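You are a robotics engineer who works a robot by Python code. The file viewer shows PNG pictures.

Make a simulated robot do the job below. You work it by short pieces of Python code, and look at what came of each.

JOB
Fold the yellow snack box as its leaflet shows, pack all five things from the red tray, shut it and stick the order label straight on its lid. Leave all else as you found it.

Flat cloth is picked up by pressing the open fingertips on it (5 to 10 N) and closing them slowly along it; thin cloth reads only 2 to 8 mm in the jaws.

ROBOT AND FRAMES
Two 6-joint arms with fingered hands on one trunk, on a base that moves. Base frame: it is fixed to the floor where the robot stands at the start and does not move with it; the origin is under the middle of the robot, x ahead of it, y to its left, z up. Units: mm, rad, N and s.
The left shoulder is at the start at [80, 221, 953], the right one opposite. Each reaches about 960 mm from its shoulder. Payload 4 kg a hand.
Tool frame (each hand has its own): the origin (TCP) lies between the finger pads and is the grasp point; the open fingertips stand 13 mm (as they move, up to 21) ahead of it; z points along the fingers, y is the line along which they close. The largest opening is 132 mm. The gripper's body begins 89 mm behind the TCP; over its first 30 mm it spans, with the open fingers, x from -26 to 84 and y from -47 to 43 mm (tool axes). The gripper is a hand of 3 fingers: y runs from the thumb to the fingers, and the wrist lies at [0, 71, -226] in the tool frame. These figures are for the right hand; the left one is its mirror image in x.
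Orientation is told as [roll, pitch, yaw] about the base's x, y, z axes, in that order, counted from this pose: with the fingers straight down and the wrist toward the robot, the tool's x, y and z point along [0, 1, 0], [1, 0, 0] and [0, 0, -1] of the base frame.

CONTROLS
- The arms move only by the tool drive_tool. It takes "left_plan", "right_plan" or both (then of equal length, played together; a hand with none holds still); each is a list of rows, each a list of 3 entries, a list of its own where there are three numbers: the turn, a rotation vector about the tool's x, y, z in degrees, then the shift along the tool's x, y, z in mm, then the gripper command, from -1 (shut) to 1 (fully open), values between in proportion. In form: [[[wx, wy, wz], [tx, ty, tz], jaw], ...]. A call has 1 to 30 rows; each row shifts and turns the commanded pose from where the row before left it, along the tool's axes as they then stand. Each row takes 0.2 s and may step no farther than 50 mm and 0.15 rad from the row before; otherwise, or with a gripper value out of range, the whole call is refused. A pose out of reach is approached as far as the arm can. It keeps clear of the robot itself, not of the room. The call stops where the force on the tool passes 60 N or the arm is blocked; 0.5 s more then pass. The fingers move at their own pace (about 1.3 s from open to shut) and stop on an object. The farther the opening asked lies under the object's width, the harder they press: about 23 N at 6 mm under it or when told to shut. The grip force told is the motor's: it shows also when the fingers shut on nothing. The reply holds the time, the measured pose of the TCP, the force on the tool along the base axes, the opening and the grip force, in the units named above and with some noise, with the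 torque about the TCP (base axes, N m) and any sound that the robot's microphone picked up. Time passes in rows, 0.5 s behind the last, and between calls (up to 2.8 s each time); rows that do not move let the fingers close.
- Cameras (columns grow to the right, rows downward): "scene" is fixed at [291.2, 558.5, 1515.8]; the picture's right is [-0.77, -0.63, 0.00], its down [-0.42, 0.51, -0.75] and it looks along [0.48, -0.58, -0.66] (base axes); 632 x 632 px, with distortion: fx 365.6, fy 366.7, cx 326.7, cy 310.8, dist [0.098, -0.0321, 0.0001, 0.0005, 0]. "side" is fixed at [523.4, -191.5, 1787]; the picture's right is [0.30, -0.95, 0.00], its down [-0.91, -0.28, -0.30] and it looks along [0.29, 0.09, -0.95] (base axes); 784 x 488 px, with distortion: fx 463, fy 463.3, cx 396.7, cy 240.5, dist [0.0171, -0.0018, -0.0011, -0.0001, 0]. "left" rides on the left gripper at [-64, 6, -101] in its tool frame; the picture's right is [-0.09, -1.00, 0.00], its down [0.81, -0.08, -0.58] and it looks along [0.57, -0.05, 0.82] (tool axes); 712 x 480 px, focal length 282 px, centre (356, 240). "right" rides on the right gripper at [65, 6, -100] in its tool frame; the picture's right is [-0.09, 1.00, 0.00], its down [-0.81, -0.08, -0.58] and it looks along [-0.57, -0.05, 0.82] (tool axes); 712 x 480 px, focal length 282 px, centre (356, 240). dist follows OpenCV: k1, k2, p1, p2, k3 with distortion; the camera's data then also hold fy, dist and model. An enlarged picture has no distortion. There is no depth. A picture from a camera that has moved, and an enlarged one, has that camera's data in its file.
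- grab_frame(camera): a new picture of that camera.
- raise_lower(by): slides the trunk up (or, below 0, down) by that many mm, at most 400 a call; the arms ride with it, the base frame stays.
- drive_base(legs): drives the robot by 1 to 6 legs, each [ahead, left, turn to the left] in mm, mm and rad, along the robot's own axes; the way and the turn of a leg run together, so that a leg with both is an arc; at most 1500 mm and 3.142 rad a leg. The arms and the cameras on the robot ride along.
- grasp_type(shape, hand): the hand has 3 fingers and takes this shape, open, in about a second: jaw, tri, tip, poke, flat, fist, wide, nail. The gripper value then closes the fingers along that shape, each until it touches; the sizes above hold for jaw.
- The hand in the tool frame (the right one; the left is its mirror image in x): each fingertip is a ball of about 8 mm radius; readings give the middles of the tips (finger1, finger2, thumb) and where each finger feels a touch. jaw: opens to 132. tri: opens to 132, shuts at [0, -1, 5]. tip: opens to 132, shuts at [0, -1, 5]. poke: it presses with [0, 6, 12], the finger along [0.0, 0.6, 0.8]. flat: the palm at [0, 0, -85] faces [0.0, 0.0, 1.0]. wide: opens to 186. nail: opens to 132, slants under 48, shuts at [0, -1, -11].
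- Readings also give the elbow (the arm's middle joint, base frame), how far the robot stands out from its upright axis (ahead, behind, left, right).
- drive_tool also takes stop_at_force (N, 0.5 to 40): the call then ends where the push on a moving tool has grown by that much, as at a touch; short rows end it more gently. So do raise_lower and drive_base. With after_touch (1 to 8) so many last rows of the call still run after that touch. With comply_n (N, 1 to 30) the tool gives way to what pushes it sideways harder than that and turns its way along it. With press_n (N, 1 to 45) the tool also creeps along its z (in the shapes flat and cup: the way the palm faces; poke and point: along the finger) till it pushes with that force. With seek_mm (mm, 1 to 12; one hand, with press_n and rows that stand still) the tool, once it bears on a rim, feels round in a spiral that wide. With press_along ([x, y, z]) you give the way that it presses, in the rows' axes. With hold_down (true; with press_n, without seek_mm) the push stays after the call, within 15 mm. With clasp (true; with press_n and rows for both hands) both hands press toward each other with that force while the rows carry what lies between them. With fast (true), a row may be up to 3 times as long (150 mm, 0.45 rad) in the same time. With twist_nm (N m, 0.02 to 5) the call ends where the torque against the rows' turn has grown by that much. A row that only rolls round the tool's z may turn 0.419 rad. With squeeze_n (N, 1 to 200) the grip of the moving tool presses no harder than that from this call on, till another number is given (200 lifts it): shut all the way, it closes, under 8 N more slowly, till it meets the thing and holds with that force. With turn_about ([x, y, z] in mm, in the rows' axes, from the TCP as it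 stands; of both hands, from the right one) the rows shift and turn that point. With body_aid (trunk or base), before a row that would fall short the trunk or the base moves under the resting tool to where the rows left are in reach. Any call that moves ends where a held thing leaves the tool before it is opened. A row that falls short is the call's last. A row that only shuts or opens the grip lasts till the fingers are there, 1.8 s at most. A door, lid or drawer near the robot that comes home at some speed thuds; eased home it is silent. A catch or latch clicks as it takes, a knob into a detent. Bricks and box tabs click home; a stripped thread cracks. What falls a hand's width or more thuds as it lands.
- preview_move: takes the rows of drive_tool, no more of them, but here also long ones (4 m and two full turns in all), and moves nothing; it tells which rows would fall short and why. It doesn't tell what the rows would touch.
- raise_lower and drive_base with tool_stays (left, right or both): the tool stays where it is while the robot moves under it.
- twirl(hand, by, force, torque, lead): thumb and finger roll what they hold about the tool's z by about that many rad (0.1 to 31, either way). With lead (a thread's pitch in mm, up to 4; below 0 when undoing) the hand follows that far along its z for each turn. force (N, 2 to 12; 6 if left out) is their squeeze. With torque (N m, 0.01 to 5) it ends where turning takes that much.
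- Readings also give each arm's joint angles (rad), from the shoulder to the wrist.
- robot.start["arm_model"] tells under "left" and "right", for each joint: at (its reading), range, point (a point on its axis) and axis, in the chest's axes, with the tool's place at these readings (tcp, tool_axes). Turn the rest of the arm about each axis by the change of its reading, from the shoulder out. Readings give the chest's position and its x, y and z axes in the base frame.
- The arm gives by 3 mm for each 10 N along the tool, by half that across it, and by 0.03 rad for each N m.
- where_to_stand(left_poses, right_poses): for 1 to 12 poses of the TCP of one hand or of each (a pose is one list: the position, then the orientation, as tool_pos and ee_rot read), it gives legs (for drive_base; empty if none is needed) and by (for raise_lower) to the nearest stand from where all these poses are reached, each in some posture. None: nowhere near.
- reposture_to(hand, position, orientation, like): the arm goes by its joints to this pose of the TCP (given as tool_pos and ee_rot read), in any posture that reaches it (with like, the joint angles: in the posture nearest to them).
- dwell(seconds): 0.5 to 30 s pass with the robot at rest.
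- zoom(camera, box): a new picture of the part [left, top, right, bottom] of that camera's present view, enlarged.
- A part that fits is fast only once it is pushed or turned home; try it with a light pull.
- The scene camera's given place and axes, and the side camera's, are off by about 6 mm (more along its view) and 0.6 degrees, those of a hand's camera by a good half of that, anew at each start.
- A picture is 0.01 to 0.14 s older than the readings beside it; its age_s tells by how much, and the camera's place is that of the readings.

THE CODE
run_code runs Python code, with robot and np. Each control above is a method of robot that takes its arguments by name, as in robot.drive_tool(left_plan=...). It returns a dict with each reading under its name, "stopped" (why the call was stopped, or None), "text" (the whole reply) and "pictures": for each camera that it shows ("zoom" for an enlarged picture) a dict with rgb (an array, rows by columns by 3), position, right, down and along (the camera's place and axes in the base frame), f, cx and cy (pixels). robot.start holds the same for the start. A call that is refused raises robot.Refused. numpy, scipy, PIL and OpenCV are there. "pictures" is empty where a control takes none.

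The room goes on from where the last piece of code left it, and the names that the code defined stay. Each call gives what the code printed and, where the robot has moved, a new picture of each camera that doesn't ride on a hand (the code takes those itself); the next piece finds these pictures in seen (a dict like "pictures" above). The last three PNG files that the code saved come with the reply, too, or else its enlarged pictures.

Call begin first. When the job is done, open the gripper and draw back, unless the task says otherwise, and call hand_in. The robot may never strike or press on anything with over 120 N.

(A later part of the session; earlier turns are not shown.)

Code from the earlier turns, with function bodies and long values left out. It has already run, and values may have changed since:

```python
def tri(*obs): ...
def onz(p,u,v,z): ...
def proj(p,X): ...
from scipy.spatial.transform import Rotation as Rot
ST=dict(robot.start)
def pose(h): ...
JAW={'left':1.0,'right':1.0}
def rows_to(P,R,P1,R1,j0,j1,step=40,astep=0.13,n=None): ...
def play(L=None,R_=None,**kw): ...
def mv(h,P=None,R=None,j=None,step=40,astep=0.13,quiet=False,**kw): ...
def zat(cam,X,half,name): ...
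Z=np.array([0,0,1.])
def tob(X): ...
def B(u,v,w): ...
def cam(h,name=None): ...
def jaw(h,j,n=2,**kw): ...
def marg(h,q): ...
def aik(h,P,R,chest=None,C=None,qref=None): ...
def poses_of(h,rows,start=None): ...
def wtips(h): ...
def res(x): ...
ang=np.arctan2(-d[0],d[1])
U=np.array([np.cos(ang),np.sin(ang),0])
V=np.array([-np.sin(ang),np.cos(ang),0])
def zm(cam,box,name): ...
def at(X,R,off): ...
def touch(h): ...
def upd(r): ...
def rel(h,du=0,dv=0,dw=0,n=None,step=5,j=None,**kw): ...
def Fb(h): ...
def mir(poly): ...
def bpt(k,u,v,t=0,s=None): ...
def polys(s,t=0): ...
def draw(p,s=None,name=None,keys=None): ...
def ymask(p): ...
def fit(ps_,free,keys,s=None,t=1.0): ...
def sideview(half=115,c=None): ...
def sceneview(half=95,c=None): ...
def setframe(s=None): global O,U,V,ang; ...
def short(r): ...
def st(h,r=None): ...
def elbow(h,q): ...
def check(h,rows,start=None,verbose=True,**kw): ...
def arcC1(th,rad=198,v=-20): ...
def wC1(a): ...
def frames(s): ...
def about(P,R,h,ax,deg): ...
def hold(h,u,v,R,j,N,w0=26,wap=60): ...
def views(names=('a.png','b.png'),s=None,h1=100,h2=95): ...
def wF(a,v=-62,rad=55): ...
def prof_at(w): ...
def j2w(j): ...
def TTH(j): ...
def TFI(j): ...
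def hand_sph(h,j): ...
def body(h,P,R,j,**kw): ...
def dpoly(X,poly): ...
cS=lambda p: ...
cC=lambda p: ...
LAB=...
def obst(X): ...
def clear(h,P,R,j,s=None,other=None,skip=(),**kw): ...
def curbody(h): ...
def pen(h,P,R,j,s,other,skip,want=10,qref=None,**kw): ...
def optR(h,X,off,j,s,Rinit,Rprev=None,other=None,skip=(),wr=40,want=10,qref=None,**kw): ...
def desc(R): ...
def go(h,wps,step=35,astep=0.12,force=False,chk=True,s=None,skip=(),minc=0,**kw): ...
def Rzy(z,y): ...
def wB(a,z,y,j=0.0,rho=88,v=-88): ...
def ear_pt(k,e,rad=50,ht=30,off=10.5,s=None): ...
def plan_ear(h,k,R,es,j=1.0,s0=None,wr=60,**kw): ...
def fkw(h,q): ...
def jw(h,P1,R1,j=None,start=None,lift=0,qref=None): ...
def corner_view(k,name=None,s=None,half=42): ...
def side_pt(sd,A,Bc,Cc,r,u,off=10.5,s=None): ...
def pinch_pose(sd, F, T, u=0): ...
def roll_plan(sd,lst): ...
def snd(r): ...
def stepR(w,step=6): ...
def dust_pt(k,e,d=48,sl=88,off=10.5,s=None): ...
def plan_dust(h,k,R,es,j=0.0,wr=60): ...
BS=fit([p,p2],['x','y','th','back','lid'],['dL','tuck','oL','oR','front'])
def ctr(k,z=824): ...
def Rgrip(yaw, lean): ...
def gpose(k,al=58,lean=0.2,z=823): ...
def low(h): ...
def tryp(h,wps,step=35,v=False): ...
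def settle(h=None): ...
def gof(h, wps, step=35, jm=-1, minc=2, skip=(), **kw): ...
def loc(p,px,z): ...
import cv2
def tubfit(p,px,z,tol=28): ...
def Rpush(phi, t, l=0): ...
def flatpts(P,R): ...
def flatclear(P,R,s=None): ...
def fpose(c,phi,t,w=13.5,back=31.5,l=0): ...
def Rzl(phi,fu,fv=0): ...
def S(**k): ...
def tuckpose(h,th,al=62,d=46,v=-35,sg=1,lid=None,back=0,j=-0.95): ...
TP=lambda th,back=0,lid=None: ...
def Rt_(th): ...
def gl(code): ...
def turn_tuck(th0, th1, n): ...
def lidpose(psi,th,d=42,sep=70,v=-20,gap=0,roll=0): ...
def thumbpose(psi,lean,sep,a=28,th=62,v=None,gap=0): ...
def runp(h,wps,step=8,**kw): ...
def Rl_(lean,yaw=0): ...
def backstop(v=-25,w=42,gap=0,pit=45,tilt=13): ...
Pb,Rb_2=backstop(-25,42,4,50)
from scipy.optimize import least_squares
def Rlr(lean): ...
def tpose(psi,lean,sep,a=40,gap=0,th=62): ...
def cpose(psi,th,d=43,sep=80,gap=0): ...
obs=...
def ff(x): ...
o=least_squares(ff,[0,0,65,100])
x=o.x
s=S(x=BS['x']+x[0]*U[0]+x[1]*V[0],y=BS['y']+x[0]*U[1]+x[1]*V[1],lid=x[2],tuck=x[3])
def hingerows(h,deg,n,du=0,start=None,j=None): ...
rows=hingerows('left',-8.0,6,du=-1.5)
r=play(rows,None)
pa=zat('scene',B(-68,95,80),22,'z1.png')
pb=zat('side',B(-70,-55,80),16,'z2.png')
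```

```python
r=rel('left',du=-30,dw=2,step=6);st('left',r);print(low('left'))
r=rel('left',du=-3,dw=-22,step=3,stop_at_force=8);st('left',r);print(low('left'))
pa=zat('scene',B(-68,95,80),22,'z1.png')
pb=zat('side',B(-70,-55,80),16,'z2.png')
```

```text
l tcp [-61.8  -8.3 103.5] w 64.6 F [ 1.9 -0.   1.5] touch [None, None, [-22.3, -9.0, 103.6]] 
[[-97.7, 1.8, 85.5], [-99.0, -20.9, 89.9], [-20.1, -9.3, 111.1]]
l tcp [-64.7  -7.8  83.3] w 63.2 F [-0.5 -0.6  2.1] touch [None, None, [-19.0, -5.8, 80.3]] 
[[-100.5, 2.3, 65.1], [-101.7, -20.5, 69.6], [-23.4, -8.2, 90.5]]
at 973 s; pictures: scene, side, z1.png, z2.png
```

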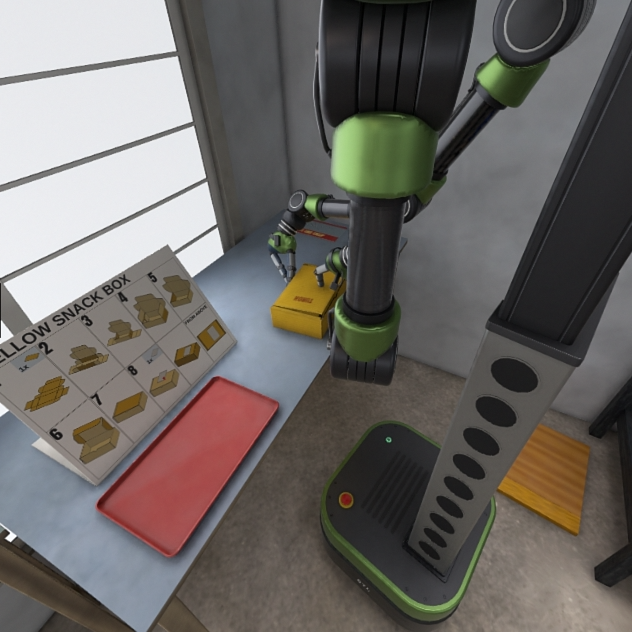

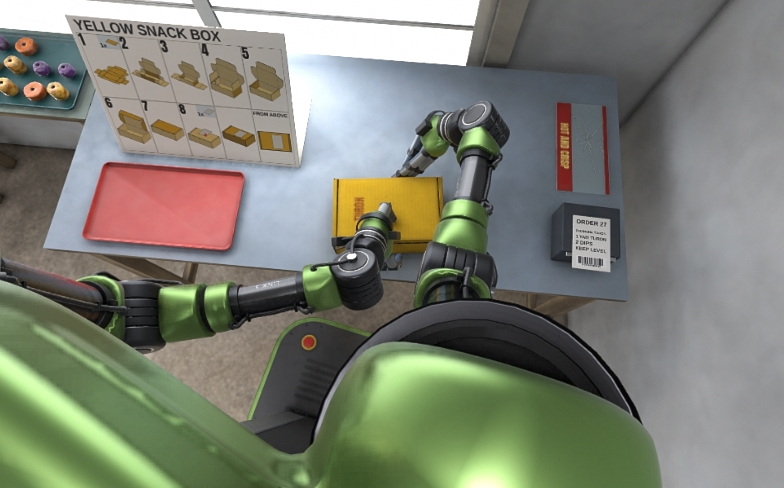

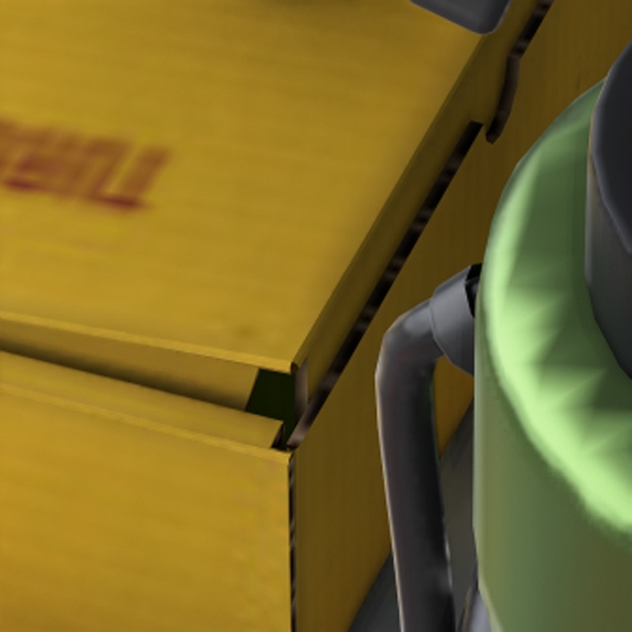

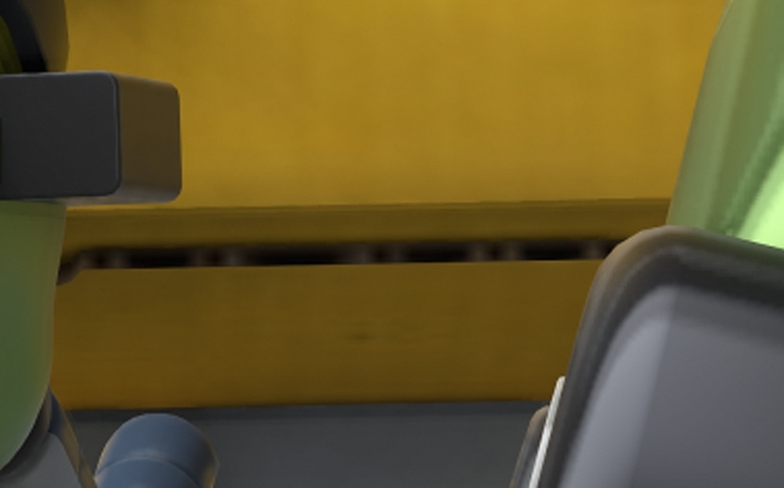

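```python
r=rel('left',dw=-16,step=1.5,stop_at_force=6);st('left',r);print(low('left'));print(snd(r))
pa=zat('scene',B(-68,95,80),22,'z1.png')
pb=zat('side',B(-70,-55,80),16,'z2.png')
```

```text
l tcp [-64.7  -7.6  71.7] w 62.5 F [ 0.6 -1.1  1.2] touch [None, None, [-18.1, -5.8, 70.3]] stopped in row 10 (left hand): the force on the tool changed by as muc
[[-100.3, 2.5, 53.2], [-101.6, -20.3, 57.6], [-25.5, -8.3, 79.4]]
["stopped in row 10 (left hand): the force on the tool changed by as much as was asked; the commanded pose now lies on the row's line, as far along as the tool got"]
at 976 s; pictures: scene, side, z1.png, z2.png
```

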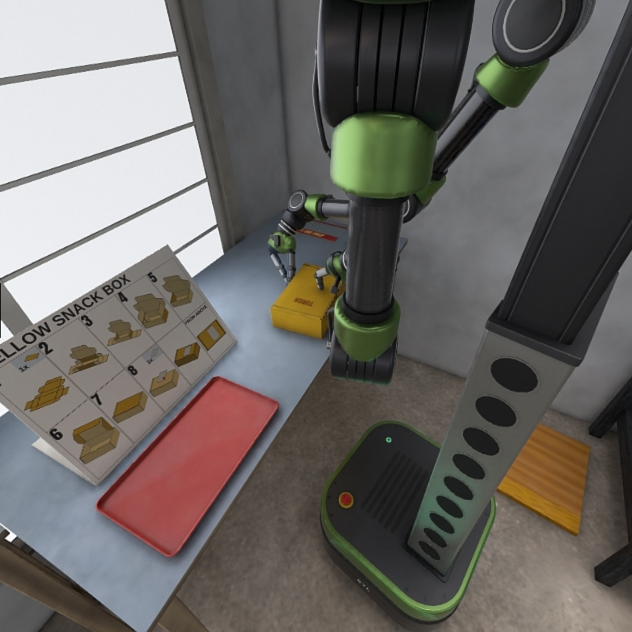

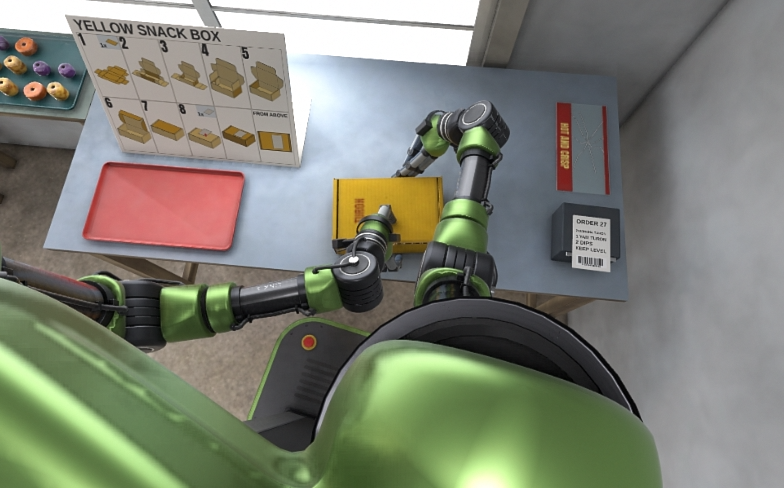

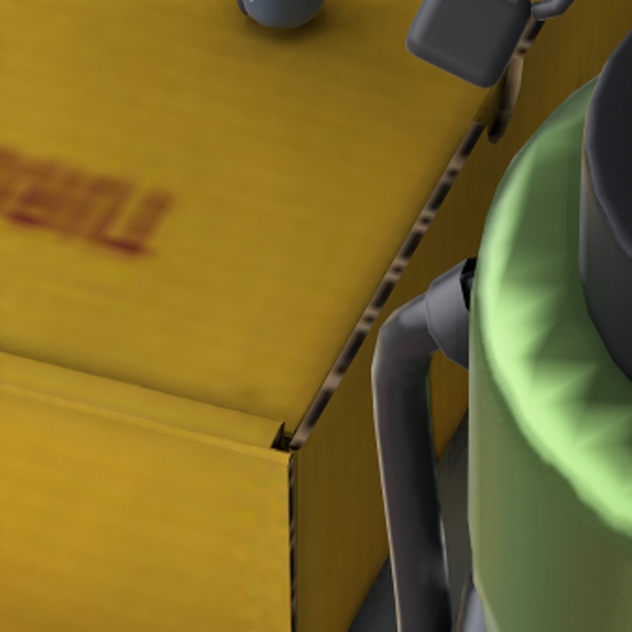

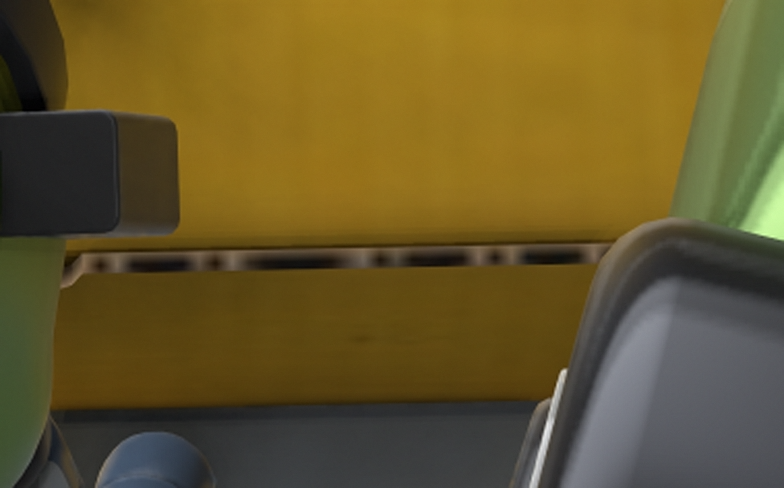

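```python
r=rel('left',dw=-1.2,n=2,stop_at_force=6);st('left',r)
r=gof('right',[backstop(-25,45,25,50),backstop(-140,110,35,50),(B(20,-215,170),Rb_2,1.0)],step=25)
r=upd(robot.dwell(seconds=28));st('left',r)
r=rel('left',dw=8,step=1);st('left',r)
r=rel('left',dw=40,step=8);st('left',r)
pa=zat('scene',B(-68,95,80),22,'z1.png')
pb=zat('side',B(-70,-55,80),16,'z2.png')
```

```text
l tcp [-65.2  -7.4  71.9] w 62.6 F [-0.3  0.1  3.4] touch [None, None, [-18.2, -6.1, 69.5]] 
r tcp [  19.2 -213.2  169. ] w 0.0 F [-0.1  0.3  0. ] touch [] 
   margin 0.26 (41.9, 'fore', 'lid', 0)
l tcp [-66.4  -8.2  71.8] w 63.0 F [ 0.5 -0.4  2.7] touch [None, None, [-19.3, -7.0, 69.3]] 
l tcp [-64.5  -6.6  78.1] w 63.6 F [ 0.2  0.3 -0.7] touch [] 
l tcp [-65.7 -10.3 118.7] w 63.6 F [ 0.7 -0.8  0.1] touch []
at 1012 s; pictures: scene, side, z1.png, z2.png
```

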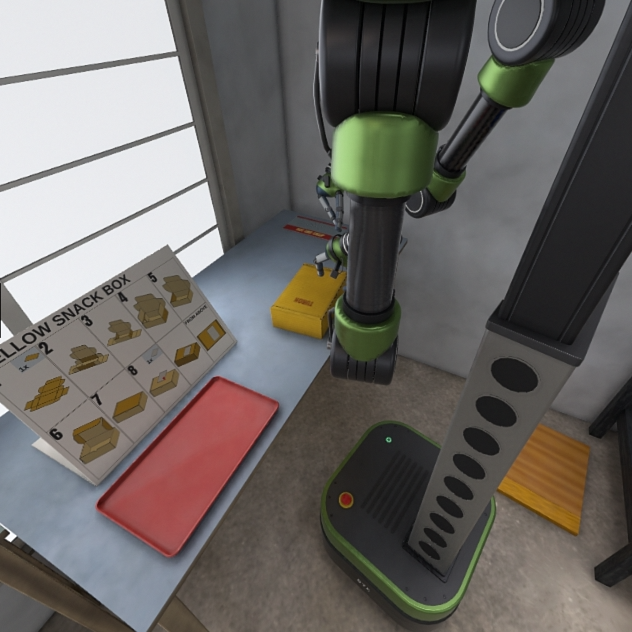

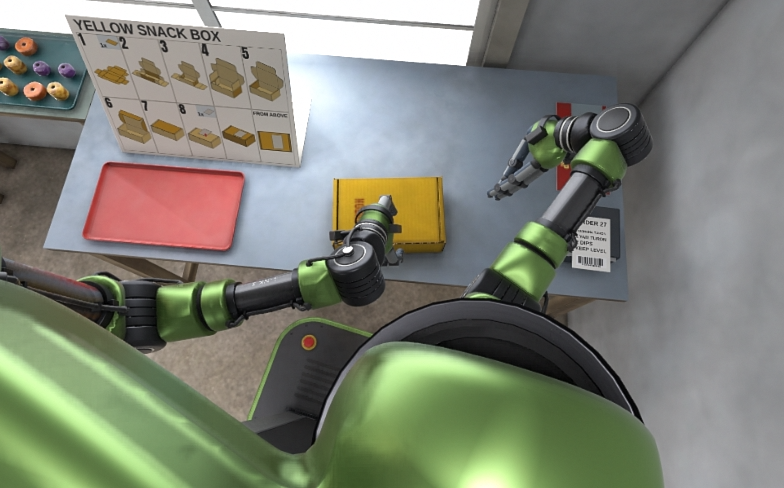

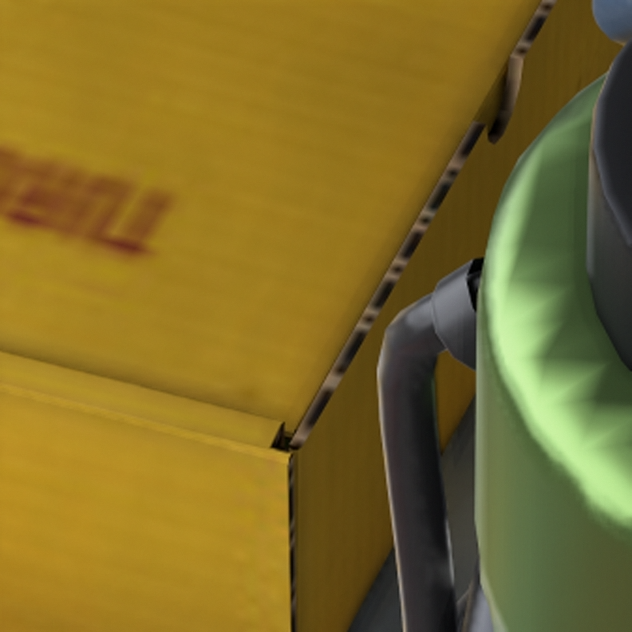

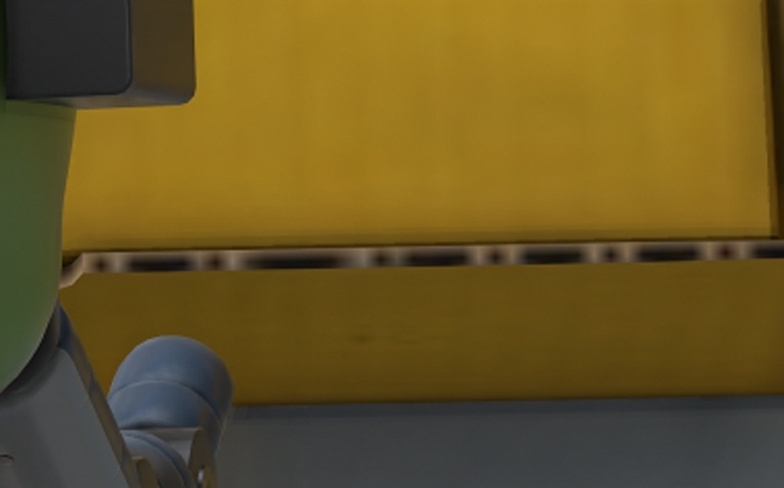

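```python
BS.update(lid=91,tuck=89.5);
r=go('left',[(B(-60,60,170),None,0.0),(B(-30,260,190),Rl_(5),0.0)])
p1=zat('side',B(0,0,72),52,'z1.png')
p3=zat('side',np.mean(LAB,0),40,'z2.png')
p4=zm('side',[250,120,300,160],'z3.png')
```

```text
l tcp [-29.2 264.6 191.4] w 65.4 F [ 0.1 -0.  -0.3] touch [] 
   margin 0.12 ((44.1, 'ftip', 'front'), 0, 9)
at 1014 s; pictures: scene, side, z1.png, z2.png, z3.png
```

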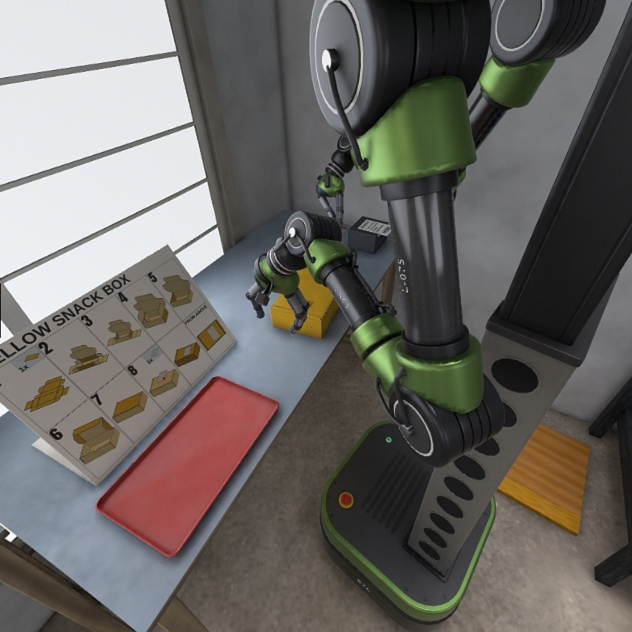

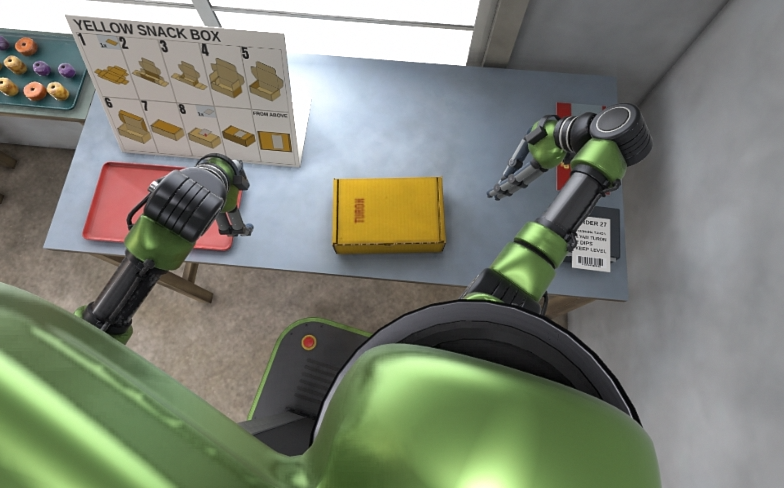

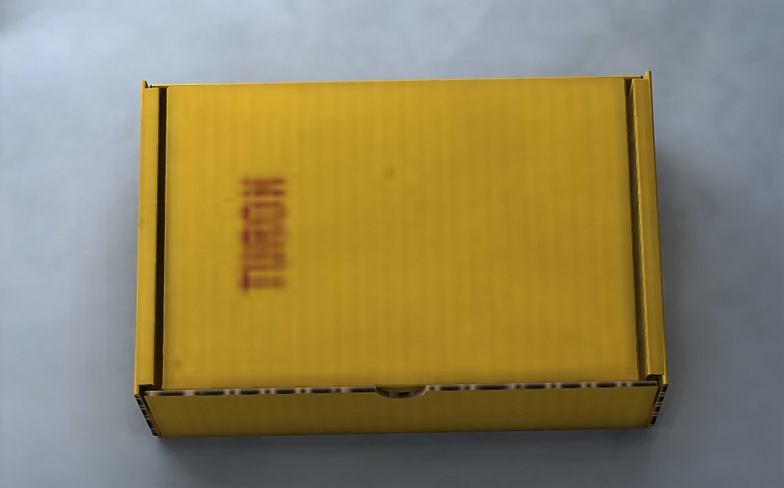

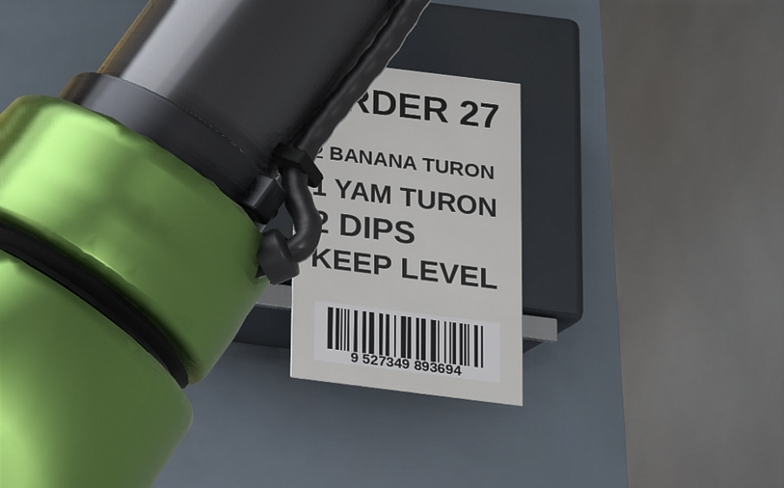

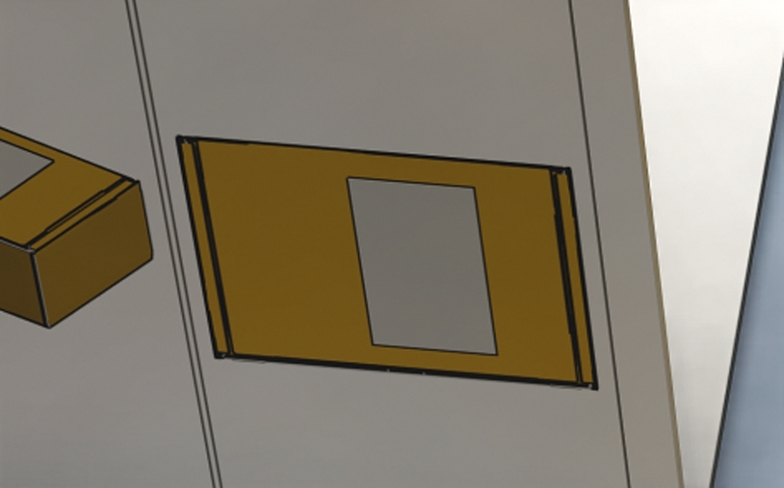

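```python
Hh=cv2.getPerspectiveTransform(np.float32([(178,136),(570,168),(597,389),(216,358)]),np.float32([(75.5,117),(75.5,-117),(-75.5,-117),(-75.5,117)]))
lc=cv2.perspectiveTransform(np.float32([[(347,177),(474,187),(497,355),(373,345)]]),Hh)[0];print(lc.round(1),lc.mean(0))
for nm,px,w in [('lid BL',(167,84),73.5),('lid BR',(625,76),73.5),('lid FR',(637,379),71),('lid FL',(164,388),71),('logo',(287,235),72),('frontL',(146,392),71.5),('frontR',(657,383),71.5)]:
    print(nm,tob(onz(p1,*px,801+w)).round(1))
print('wall',[onz(seen['side'],570,y,0).round(0) for y in (320,470)])
for px in [(291,377),(523,406),(521,84)]: print(onz(p3,*px,874.5).round(1))
print(LAB)
```

```text
[[ 57.2  18.6]
 [ 57.4 -57.5]
 [-57.2 -57.7]
 [-57.3  18.2]] [  0.04 -19.6 ]
lid BL [ 72.7 103.2  73.5]
lid BR [  70.3 -106.    73.5]
lid FR [ -73.8 -103.3   71. ]
lid FL [-71.6 103.8  71. ]
logo [-2.1 49.2 72. ]
frontL [-73.4 111.6  71.5]
frontR [ -76.1 -111.9   71.5]
wall [array([ 961., -751.,    0.]), array([ 448., -847.,    0.])]
[ 846.8 -458.2  874.5]
[ 860.  -532.8  874.5]
[ 971.7 -513.1  874.5]
[array([ 958.08, -438.26,  874.74]), array([ 971.55, -513.05,  874.33]), array([ 859.87, -532.37,  874.84]), array([ 846.42, -457.9 ,  874.32])]
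at 1014 s; pictures: none, as the robot has not moved
```

```python
BS.update(x=BS['x']-0.7*U[0],y=BS['y']-0.7*U[1],th=BS['th']-0.63);setframe();print(BS['x'],BS['y'],BS['th'])
LN=np.array([853.4,-495.5,874.5]);le=np.array([np.cos(np.radians(10.05)),np.sin(np.radians(10.05)),0])
def Rhor(e,beta):
    b=np.radians(beta);z=e*np.cos(b)-Z*np.sin(b);y=e*np.sin(b)+Z*np.cos(b);return np.c_[np.cross(y,z),y,z]
GO=np.array([0,-0.5,4.5])
def pick(back=0,up=0,beta=10,g=11):
    R=Rhor(le,beta);return LN+le*(g-back)+Z*up-R@GO,R
def lay(beta=19,up=0,g=11,v=-19.6,ufar=56.7):
    R=Rhor(U,beta);X=B(ufar,v,73+up)-R[:,2]*(113.4-g);return X-R@GO,R
ch=np.array(ST['chest position']);print(ch)
for off in ([-80,0,0],[-140,0,0],[-140,0,60],[-180,0,40]):
    kw=dict(chest=ch+off);print(off)
    for nm,(P,R) in [('pre',pick(60)),('pick',pick()),('up',pick(30,70)),('hov',lay(up=50)),('lay',lay())]:
        q=aik('right',P,R,**kw);print('  ',nm,None if q is None else (q.round(2),round(marg('right',q),2),elbow('right',q).round(0)))
    P=B(40,-20,85);R=Rgrip(ang+np.pi/2,0.0)@Rot.from_euler('x',0.3).as_matrix();q=aik('left',P,R,**kw);print('   left',(R[:,2]@V).round(2),None if q is None else (q.round(2),round(marg('left',q),2)))
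print(clear('right',*pick(),-0.55,skip=(('*','label'),))[:5]);print(clear('right',*pick(),-1,skip=(('*','label'),))[:5])
for b in (15,19,22): print(b,clear('right',*lay(b),-1)[:3],clear('right',*lay(b),-0.85)[:2])
```

```text
854.6033458866095 -66.53440160448869 18.628371345781627
[ 420.   -14.  1472.8]
[-80, 0, 0]
   pre (array([ 1.06, -0.03,  0.  ,  1.37,  0.71, -1.18, -1.45]), 0.81, array([  92., -245., -375.]))
   pick (array([ 0.91,  0.04,  0.  ,  1.3 ,  0.7 , -1.08, -1.33]), 0.93, array([ 111., -263., -373.]))
   up (array([ 0.98, -0.04,  0.  ,  1.6 ,  0.65, -1.29, -1.25]), 0.71, array([  91., -240., -376.]))
   hov (array([-0.32, -0.4 ,  0.  ,  2.04,  0.  , -1.1 , -0.  ]), 0.52, array([ -29., -256., -360.]))
   lay (array([-0.32, -0.39,  0.  ,  1.89,  0.  , -0.96, -0.  ]), 0.68, array([ -24., -254., -361.]))
   left -0.3 (array([-0.34,  0.23,  0.  ,  1.34,  0.89, -1.03,  1.97]), 0.97)
[-140, 0, 0]
   pre (array([ 0.92,  0.07,  0.  ,  1.27,  0.7 , -1.08, -1.35]), 0.92, array([ 116., -271., -371.]))
   pick (array([ 0.8 ,  0.16,  0.  ,  1.15,  0.68, -0.99, -1.26]), 0.9, array([ 146., -290., -364.]))
   up (array([ 0.86,  0.06,  0.  ,  1.48,  0.63, -1.21, -1.15]), 0.8, array([ 117., -266., -372.]))
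   hov (array([-0.25, -0.25,  0.  ,  1.93,  0.04, -1.14, -0.07]), 0.64, array([  25., -235., -373.]))
   lay (array([-0.25, -0.24,  0.  ,  1.77,  0.04, -1.  , -0.08]), 0.79, array([  28., -234., -373.]))
   left -0.3 (array([-0.3 ,  0.41,  0.  ,  1.08,  0.94, -1.01,  1.87]), 0.83)
[-140, 0, 60]
   pre (array([ 0.92,  0.16,  0.  ,  0.96,  0.79, -0.92, -1.53]), 0.71, array([ 136., -297., -364.]))
   pick (array([ 0.8 ,  0.27,  0.  ,  0.8 ,  0.81, -0.81, -1.47]), 0.55, array([ 173., -318., -351.]))
   up (array([ 0.86,  0.1 ,  0.  ,  1.26,  0.68, -1.06, -1.28]), 0.95, array([ 127., -277., -369.]))
   hov (array([-0.25, -0.23,  0.  ,  1.74,  0.04, -0.97, -0.08]), 0.83, array([  30., -233., -373.]))
   lay (array([-0.25, -0.2 ,  0.  ,  1.56,  0.05, -0.82, -0.09]), 0.95, array([  42., -230., -375.]))
   left -0.3 (array([-0.3 ,  0.49,  0.  ,  0.78,  1.08, -0.89,  1.63]), 0.53)
[-180, 0, 40]
   pre (array([ 0.85,  0.2 ,  0.  ,  0.97,  0.76, -0.91, -1.42]), 0.72, array([ 152., -305., -359.]))
   pick (array([ 0.73,  0.33,  0.  ,  0.78,  0.78, -0.8 , -1.37]), 0.53, array([ 195., -326., -342.]))
   up (array([ 0.79,  0.16,  0.  ,  1.24,  0.65, -1.05, -1.18]), 0.95, array([ 147., -290., -363.]))
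   hov (array([-0.22, -0.14,  0.  ,  1.71,  0.06, -1.04, -0.11]), 0.85, array([  64., -224., -376.]))
   lay (array([-0.22, -0.11,  0.  ,  1.54,  0.06, -0.89, -0.13]), 1.03, array([  73., -222., -377.]))
   left -0.3 (array([-0.28,  0.64,  0.  ,  0.57,  1.11, -0.88,  1.56]), 0.32)
[(17.4, 'ttip', 'disp'), (17.5, 'tprox', 'table'), (18.5, 'tmid', 'table'), (21.0, 'ftip', 'disp'), (29.5, 'tmid', 'disp')]
[(14.0, 'ftip', 'disp'), (14.8, 'ttip', 'disp'), (25.6, 'tprox', 'table'), (25.8, 'tmid', 'disp'), (26.6, 'tmid', 'table')]
15 [(-6.8, 'tmid', 'front'), (-4.2, 'tmid', 'lid'), (-4.2, 'tmid', 'tuck')] [(-9.6, 'tmid', 'front'), (-6.6, 'tmid', 'lid')]
19 [(-0.9, 'tmid', 'front'), (0.7, 'tprox', 'front'), (3.0, 'tmid', 'lid')] [(-2.1, 'tmid', 'front'), (1.5, 'tmid', 'lid')]
22 [(4.8, 'tprox', 'front'), (5.6, 'tmid', 'front'), (8.8, 'tmid', 'lid')] [(3.7, 'tmid', 'front'), (5.0, 'tprox', 'front')]
at 1014 s; pictures: none, as the robot has not moved
```

```python
r=upd(robot.drive_base(legs=[[-140,0,0]]));print(r['stopped'],ST['robot x, y, heading'],ST['chest position'])
r=upd(robot.grasp_type(shape='jaw',hand='right'));JAW['right']=1.0;jaw('right',-0.5,4,squeeze_n=200)
print(ST['right_joint angles'],tob(pose('right')[0]))
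Pp,Rp_=pick(90,60)
wps=jw('right',Pp,Rp_,-0.5,lift=70)
tryp('right',wps,v=True)
```

```text
None [281.0, -13.1, 0.007] [283.6, -15.1, 1473.9]
[0.361, 0.349, 0.0, 1.382, 0.826, -1.695, 2.747] [-108.78 -169.6   169.1 ]
0 [-112. -181.  167.] [ 0.38  0.34  0.    1.39  0.82 -1.69  2.66] [ 229. -280. -339.] (95.4, 'ttip', 'oR')
2 [-118. -205.  162.] [ 0.41  0.33  0.    1.43  0.82 -1.69  2.49] [ 221. -282. -342.] (107.7, 'ttip', 'oR')
4 [-122. -230.  157.] [ 0.44  0.31  0.    1.47  0.81 -1.69  2.32] [ 215. -284. -345.] (123.3, 'ttip', 'oR')
6 [-126. -255.  154.] [ 0.47  0.29  0.    1.5   0.8  -1.69  2.15] [ 208. -286. -347.] (107.1, 'ftip', 'disp')
8 [-129. -280.  152.] [ 0.5   0.28  0.    1.53  0.8  -1.69  1.97] [ 201. -287. -349.] (88.7, 'fmid', 'label')
10 [-132. -304.  153.] [ 0.53  0.26  0.    1.56  0.79 -1.69  1.8 ] [ 194. -288. -351.] (75.3, 'ftip', 'label')
12 [-134. -327.  154.] [ 0.56  0.25  0.    1.58  0.78 -1.68  1.62] [ 187. -289. -354.] (70.2, 'ftip', 'label')
14 [-136. -349.  157.] [ 0.59  0.23  0.    1.61  0.77 -1.67  1.43] [ 180. -289. -356.] (71.8, 'ftip', 'label')
16 [-138. -368.  161.] [ 0.62  0.21  0.    1.62  0.76 -1.66  1.25] [ 173. -288. -358.] (74.7, 'ftip', 'label')
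18 [-141. -386.  166.] [ 0.65  0.19  0.    1.64  0.75 -1.65  1.06] [ 165. -287. -360.] (76.8, 'ttip', 'label')
20 [-144. -401.  170.] [ 0.68  0.17  0.    1.65  0.74 -1.63  0.87] [ 158. -285. -362.] (79.6, 'ttip', 'label')
22 [-148. -414.  175.] [ 0.71  0.15  0.    1.66  0.73 -1.61  0.67] [ 150. -283. -364.] (82.0, 'ttip', 'label')
24 [-152. -423.  179.] [ 0.74  0.13  0.    1.66  0.72 -1.59  0.48] [ 143. -280. -366.] (83.6, 'ttip', 'label')
26 [-157. -429.  181.] [ 0.77  0.11  0.    1.66  0.71 -1.56  0.27] [ 136. -277. -368.] (84.3, 'ttip', 'label')
28 [-162. -433.  182.] [ 0.8   0.09  0.    1.66  0.7  -1.53  0.07] [ 129. -273. -369.] (84.0, 'ttip', 'label')
30 [-169. -433.  182.] [ 0.83  0.07  0.    1.65  0.69 -1.5  -0.13] [ 122. -269. -371.] (82.7, 'ttip', 'label')
32 [-176. -430.  179.] [ 0.86  0.05  0.    1.64  0.68 -1.46 -0.34] [ 116. -265. -372.] (80.5, 'ttip', 'label')
34 [-184. -425.  173.] [ 0.89  0.04  0.    1.62  0.68 -1.42 -0.55] [ 111. -261. -373.] (77.9, 'ttip', 'label')
36 [-193. -418.  165.] [ 0.92  0.02  0.    1.6   0.67 -1.38 -0.76] [ 106. -257. -374.] (75.6, 'ttip', 'label')
38 [-203. -409.  155.] [ 0.95  0.    0.    1.57  0.67 -1.34 -0.97] [ 101. -253. -374.] (75.0, 'ttip', 'label')
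40 [-214. -399.  142.] [ 0.98 -0.01  0.    1.55  0.66 -1.3  -1.18] [  97. -249. -375.] (78.0, 'ttip', 'label')
42 marg 0.31 elbow 274 (70.2, 'ftip', 'label', 12) every row is in reach
at 1020 s; pictures: scene, side
```

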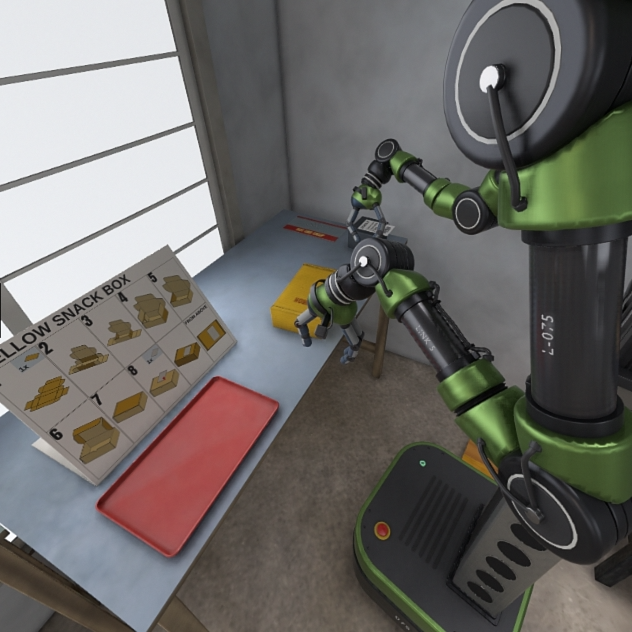

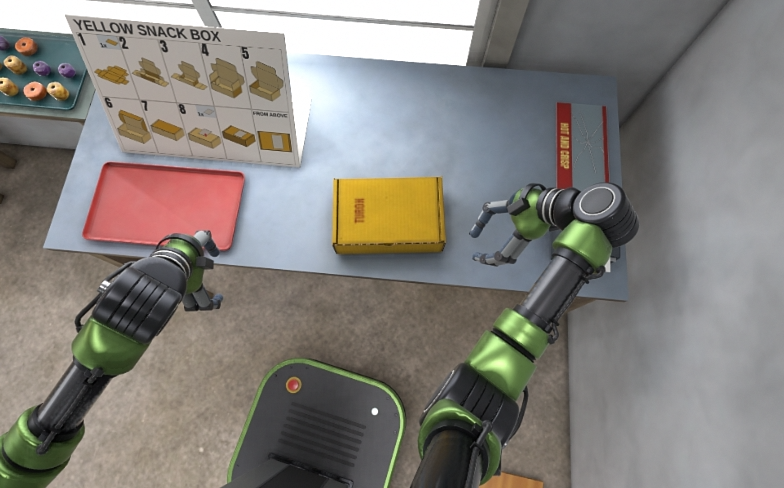

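```python
r=go('right',wps);settle('right')
pr1=cam('right','r0.png')
r=go('right',[pick(45,0)+(-0.5,)],step=15);settle('right')
pr2=cam('right','r.png')
pS_=zat('side',LN,40,'z1.png')
print(proj(pS_,np.array(wtips('right'))).round(0))
```

```text
r tcp [-220.1 -390.6  136.3] w 32.5 F [0.3 0.1 0. ] touch [] 
   margin 0.31 ((70.2, 'ftip', 'label'), 12, 42)
r tcp [-220.  -390.6  136.3] w 32.5 F [-0.4 -0.4  0.4] touch [] 
r tcp [-176.4 -402.9   72.7] w 32.5 F [-0.2 -0.5 -0.9] touch [] 
   margin 0.77 ((29.9, 'ftip', 'label'), 5, 6)
r tcp [-176.6 -402.7   72.7] w 32.5 F [-0.2 -0.3 -0.5] touch [] 
[[404. 299.]
 [475. 305.]
 [381. 361.]]
at 1032 s; pictures: scene, side, r0.png, r.png, z1.png
```

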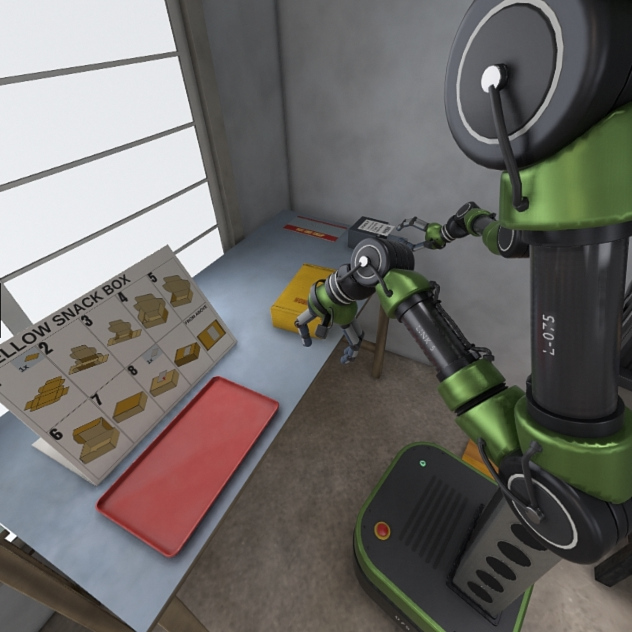

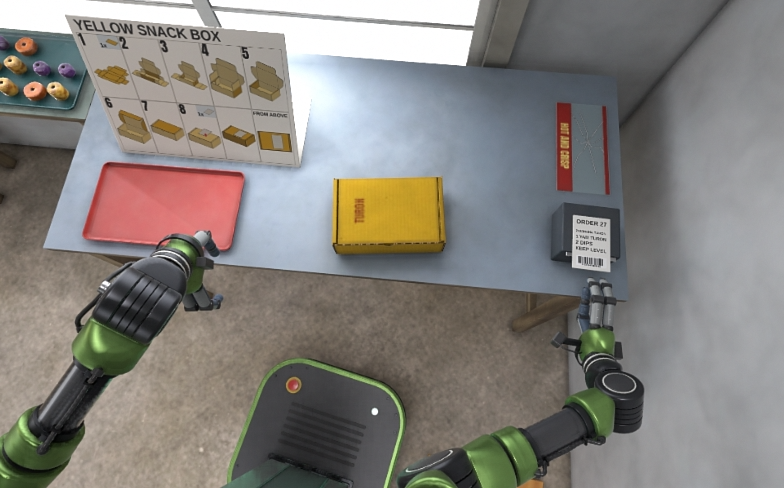

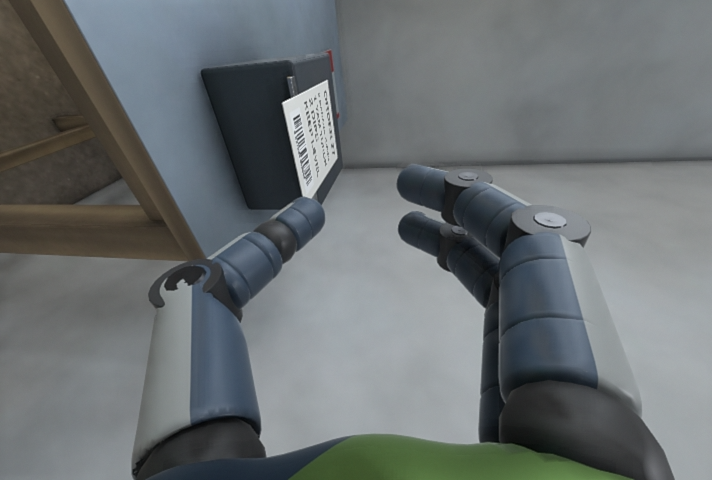

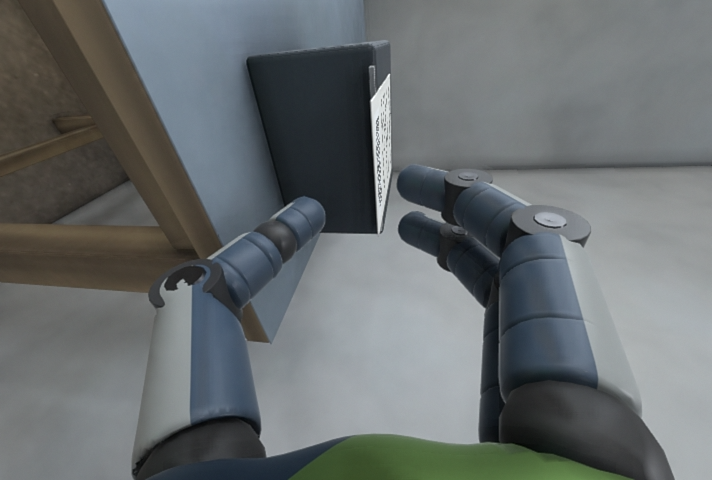

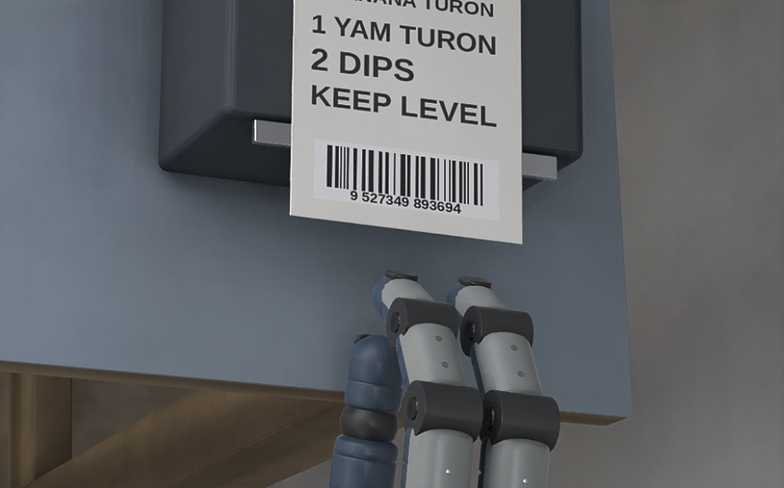

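```python
X,e=tri((pr1,282,101),(pr2,371,97),(pS_,290,214));print(X,e,LAB[3])
r=mv('right',*pick(0,0),-0.5,step=5,stop_at_force=2,quiet=True);settle('right')
print([np.round([(x-LN)@le,(x-LN)@np.cross(Z,le),(x-LN)[2]],1) for x in wtips('right')])
pr3=zm('right',[270,100,470,290],'r.png')
pS_=zat('side',LN,40,'z1.png')
```

```text
[ 846.   -455.41  877.04] 1.7939954664148432 [ 846.42 -457.9   874.32]
r tcp [-130.8 -407.5   76.8] w 32.5 F [-0.8  0.4  0.2] touch [] 
[array([16.4, 11.2, 26.1]), array([ 17.6, -11.6,  25. ]), array([  7.1,  -0.2, -21.9])]
at 1035 s; pictures: scene, side, r.png, z1.png
```

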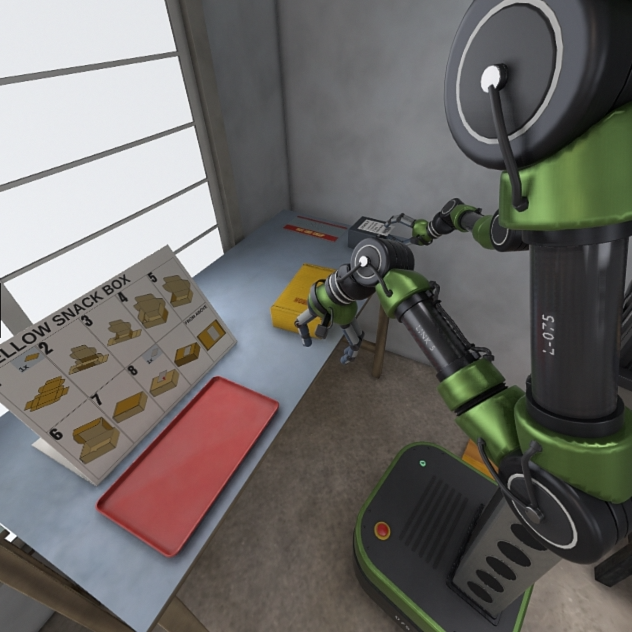

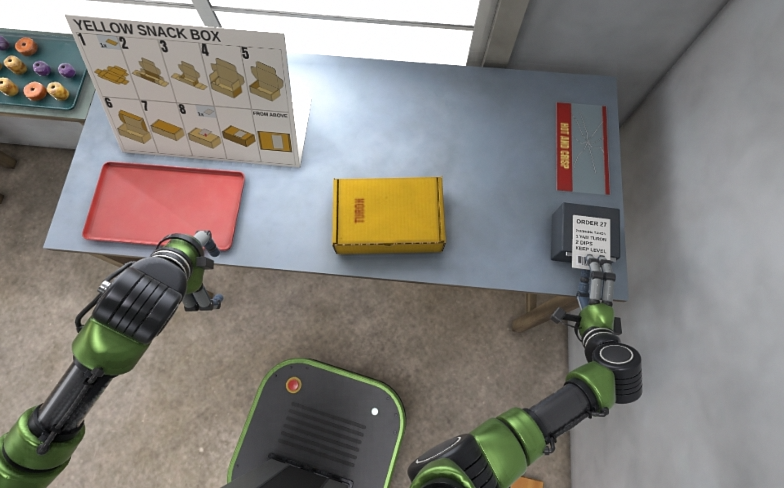

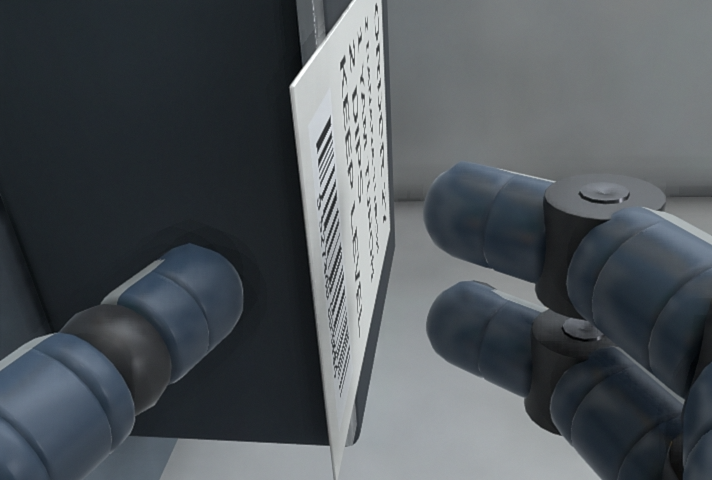

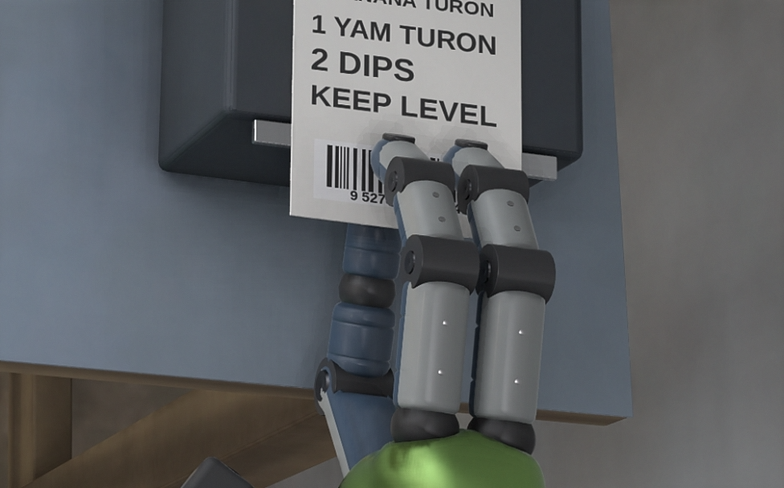

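```python
r=jaw('right',-0.8,2);st('right',r)
r=jaw('right',-1,4,squeeze_n=15);st('right',r);settle('right');print(ST['right_wrist_torque'],ST['right_finger_force'])
print([np.round([(x-LN)@le,(x-LN)@np.cross(Z,le),(x-LN)[2]],1) for x in wtips('right')])
pr3=zm('right',[270,60,470,250],'r.png')
pS_=zat('side',np.mean(LAB,0),40,'z1.png')
```

```text
r tcp [-130.9 -407.5   76.8] w 12.8 F [-1.2  0.4 -0.4] touch [] 
r tcp [-130.8 -407.5   77. ] w 0.3 F [-0.5 -0.3  0. ] touch [[-122.6, -396.4, 76.4], [-125.8, -420.0, 76.4], [-128.6, -408.0, 76.2]] 
r tcp [-130.8 -407.5   76.9] w 0.3 F [0.2 0.  0.4] touch [[-122.9, -396.6, 75.4], [-127.0, -419.9, 76.0], [-128.7, -408.2, 75.5]] 
[0.0, -0.05, 0.01] 14.8
[array([13.8, 12.6,  8.5]), array([ 13.7, -11.7,   8.6]), array([ 9.4,  0.1, -4.2])]
at 1039 s; pictures: scene, side, r.png, z1.png
```

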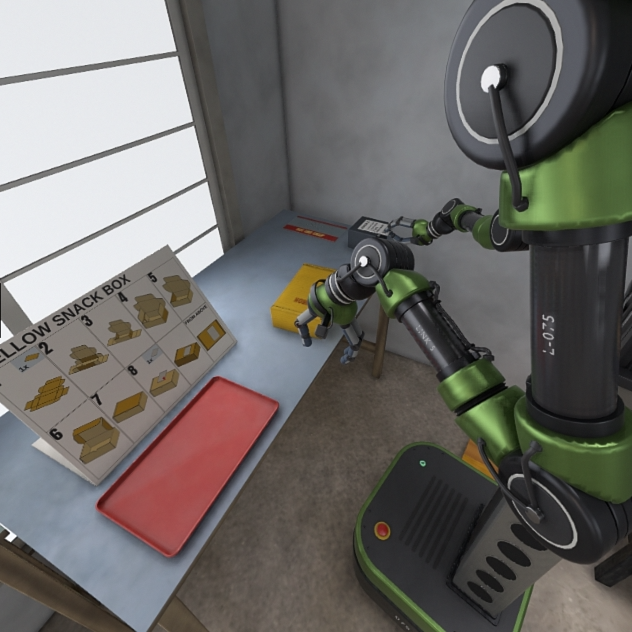

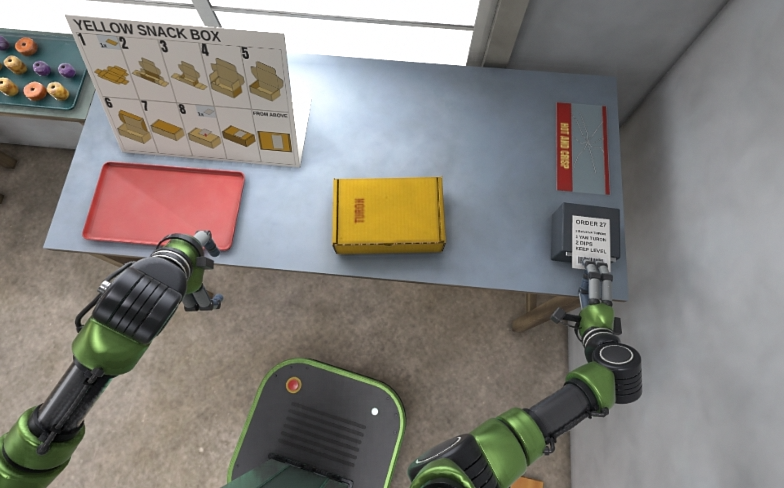

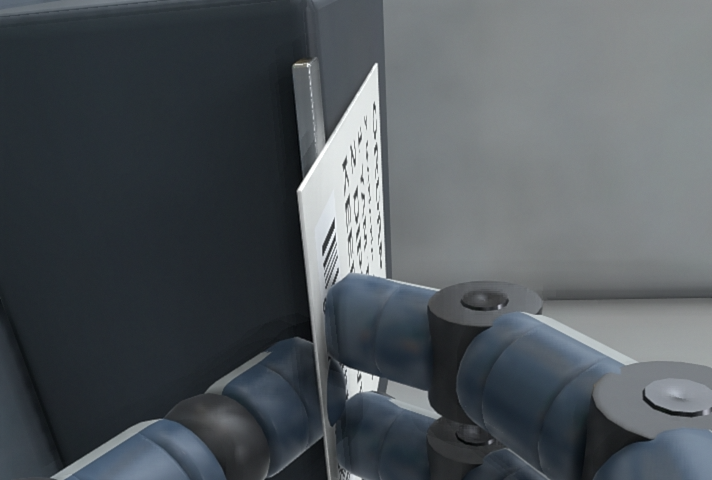

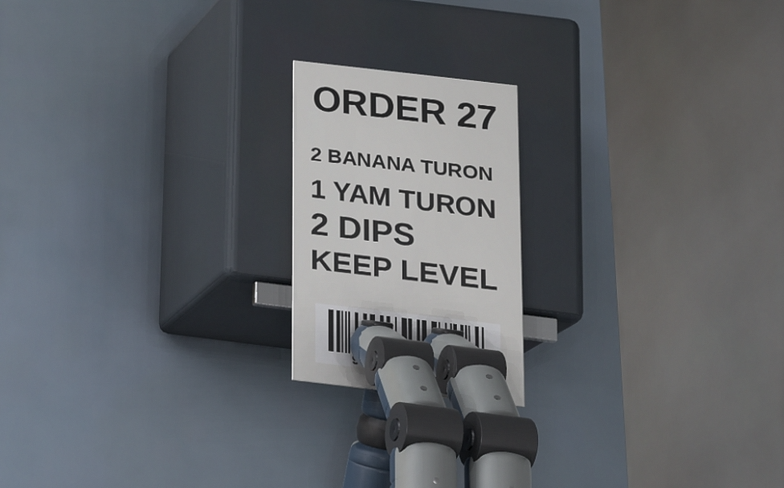

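```python
Pn,Rn=pose('right')
r=mv('right',Pn+24*Z-14*le,None,step=2.5,stop_at_force=6,quiet=True);st('right',r);print(ST['right_wrist_torque'])
pr3=cam('right','r.png')
pS_=zat('side',np.mean(LAB,0),40,'z1.png')
```

```text
r tcp [-144.8 -406.8  100.3] w 0.3 F [-0.1  0.   0.5] touch [[-139.2, -395.0, 99.8], [-142.0, -418.3, 99.6], [-141.6, -407.3, 100.0]] 
[-0.03, 0.02, -0.01]
at 1042 s; pictures: scene, side, r.png, z1.png
```

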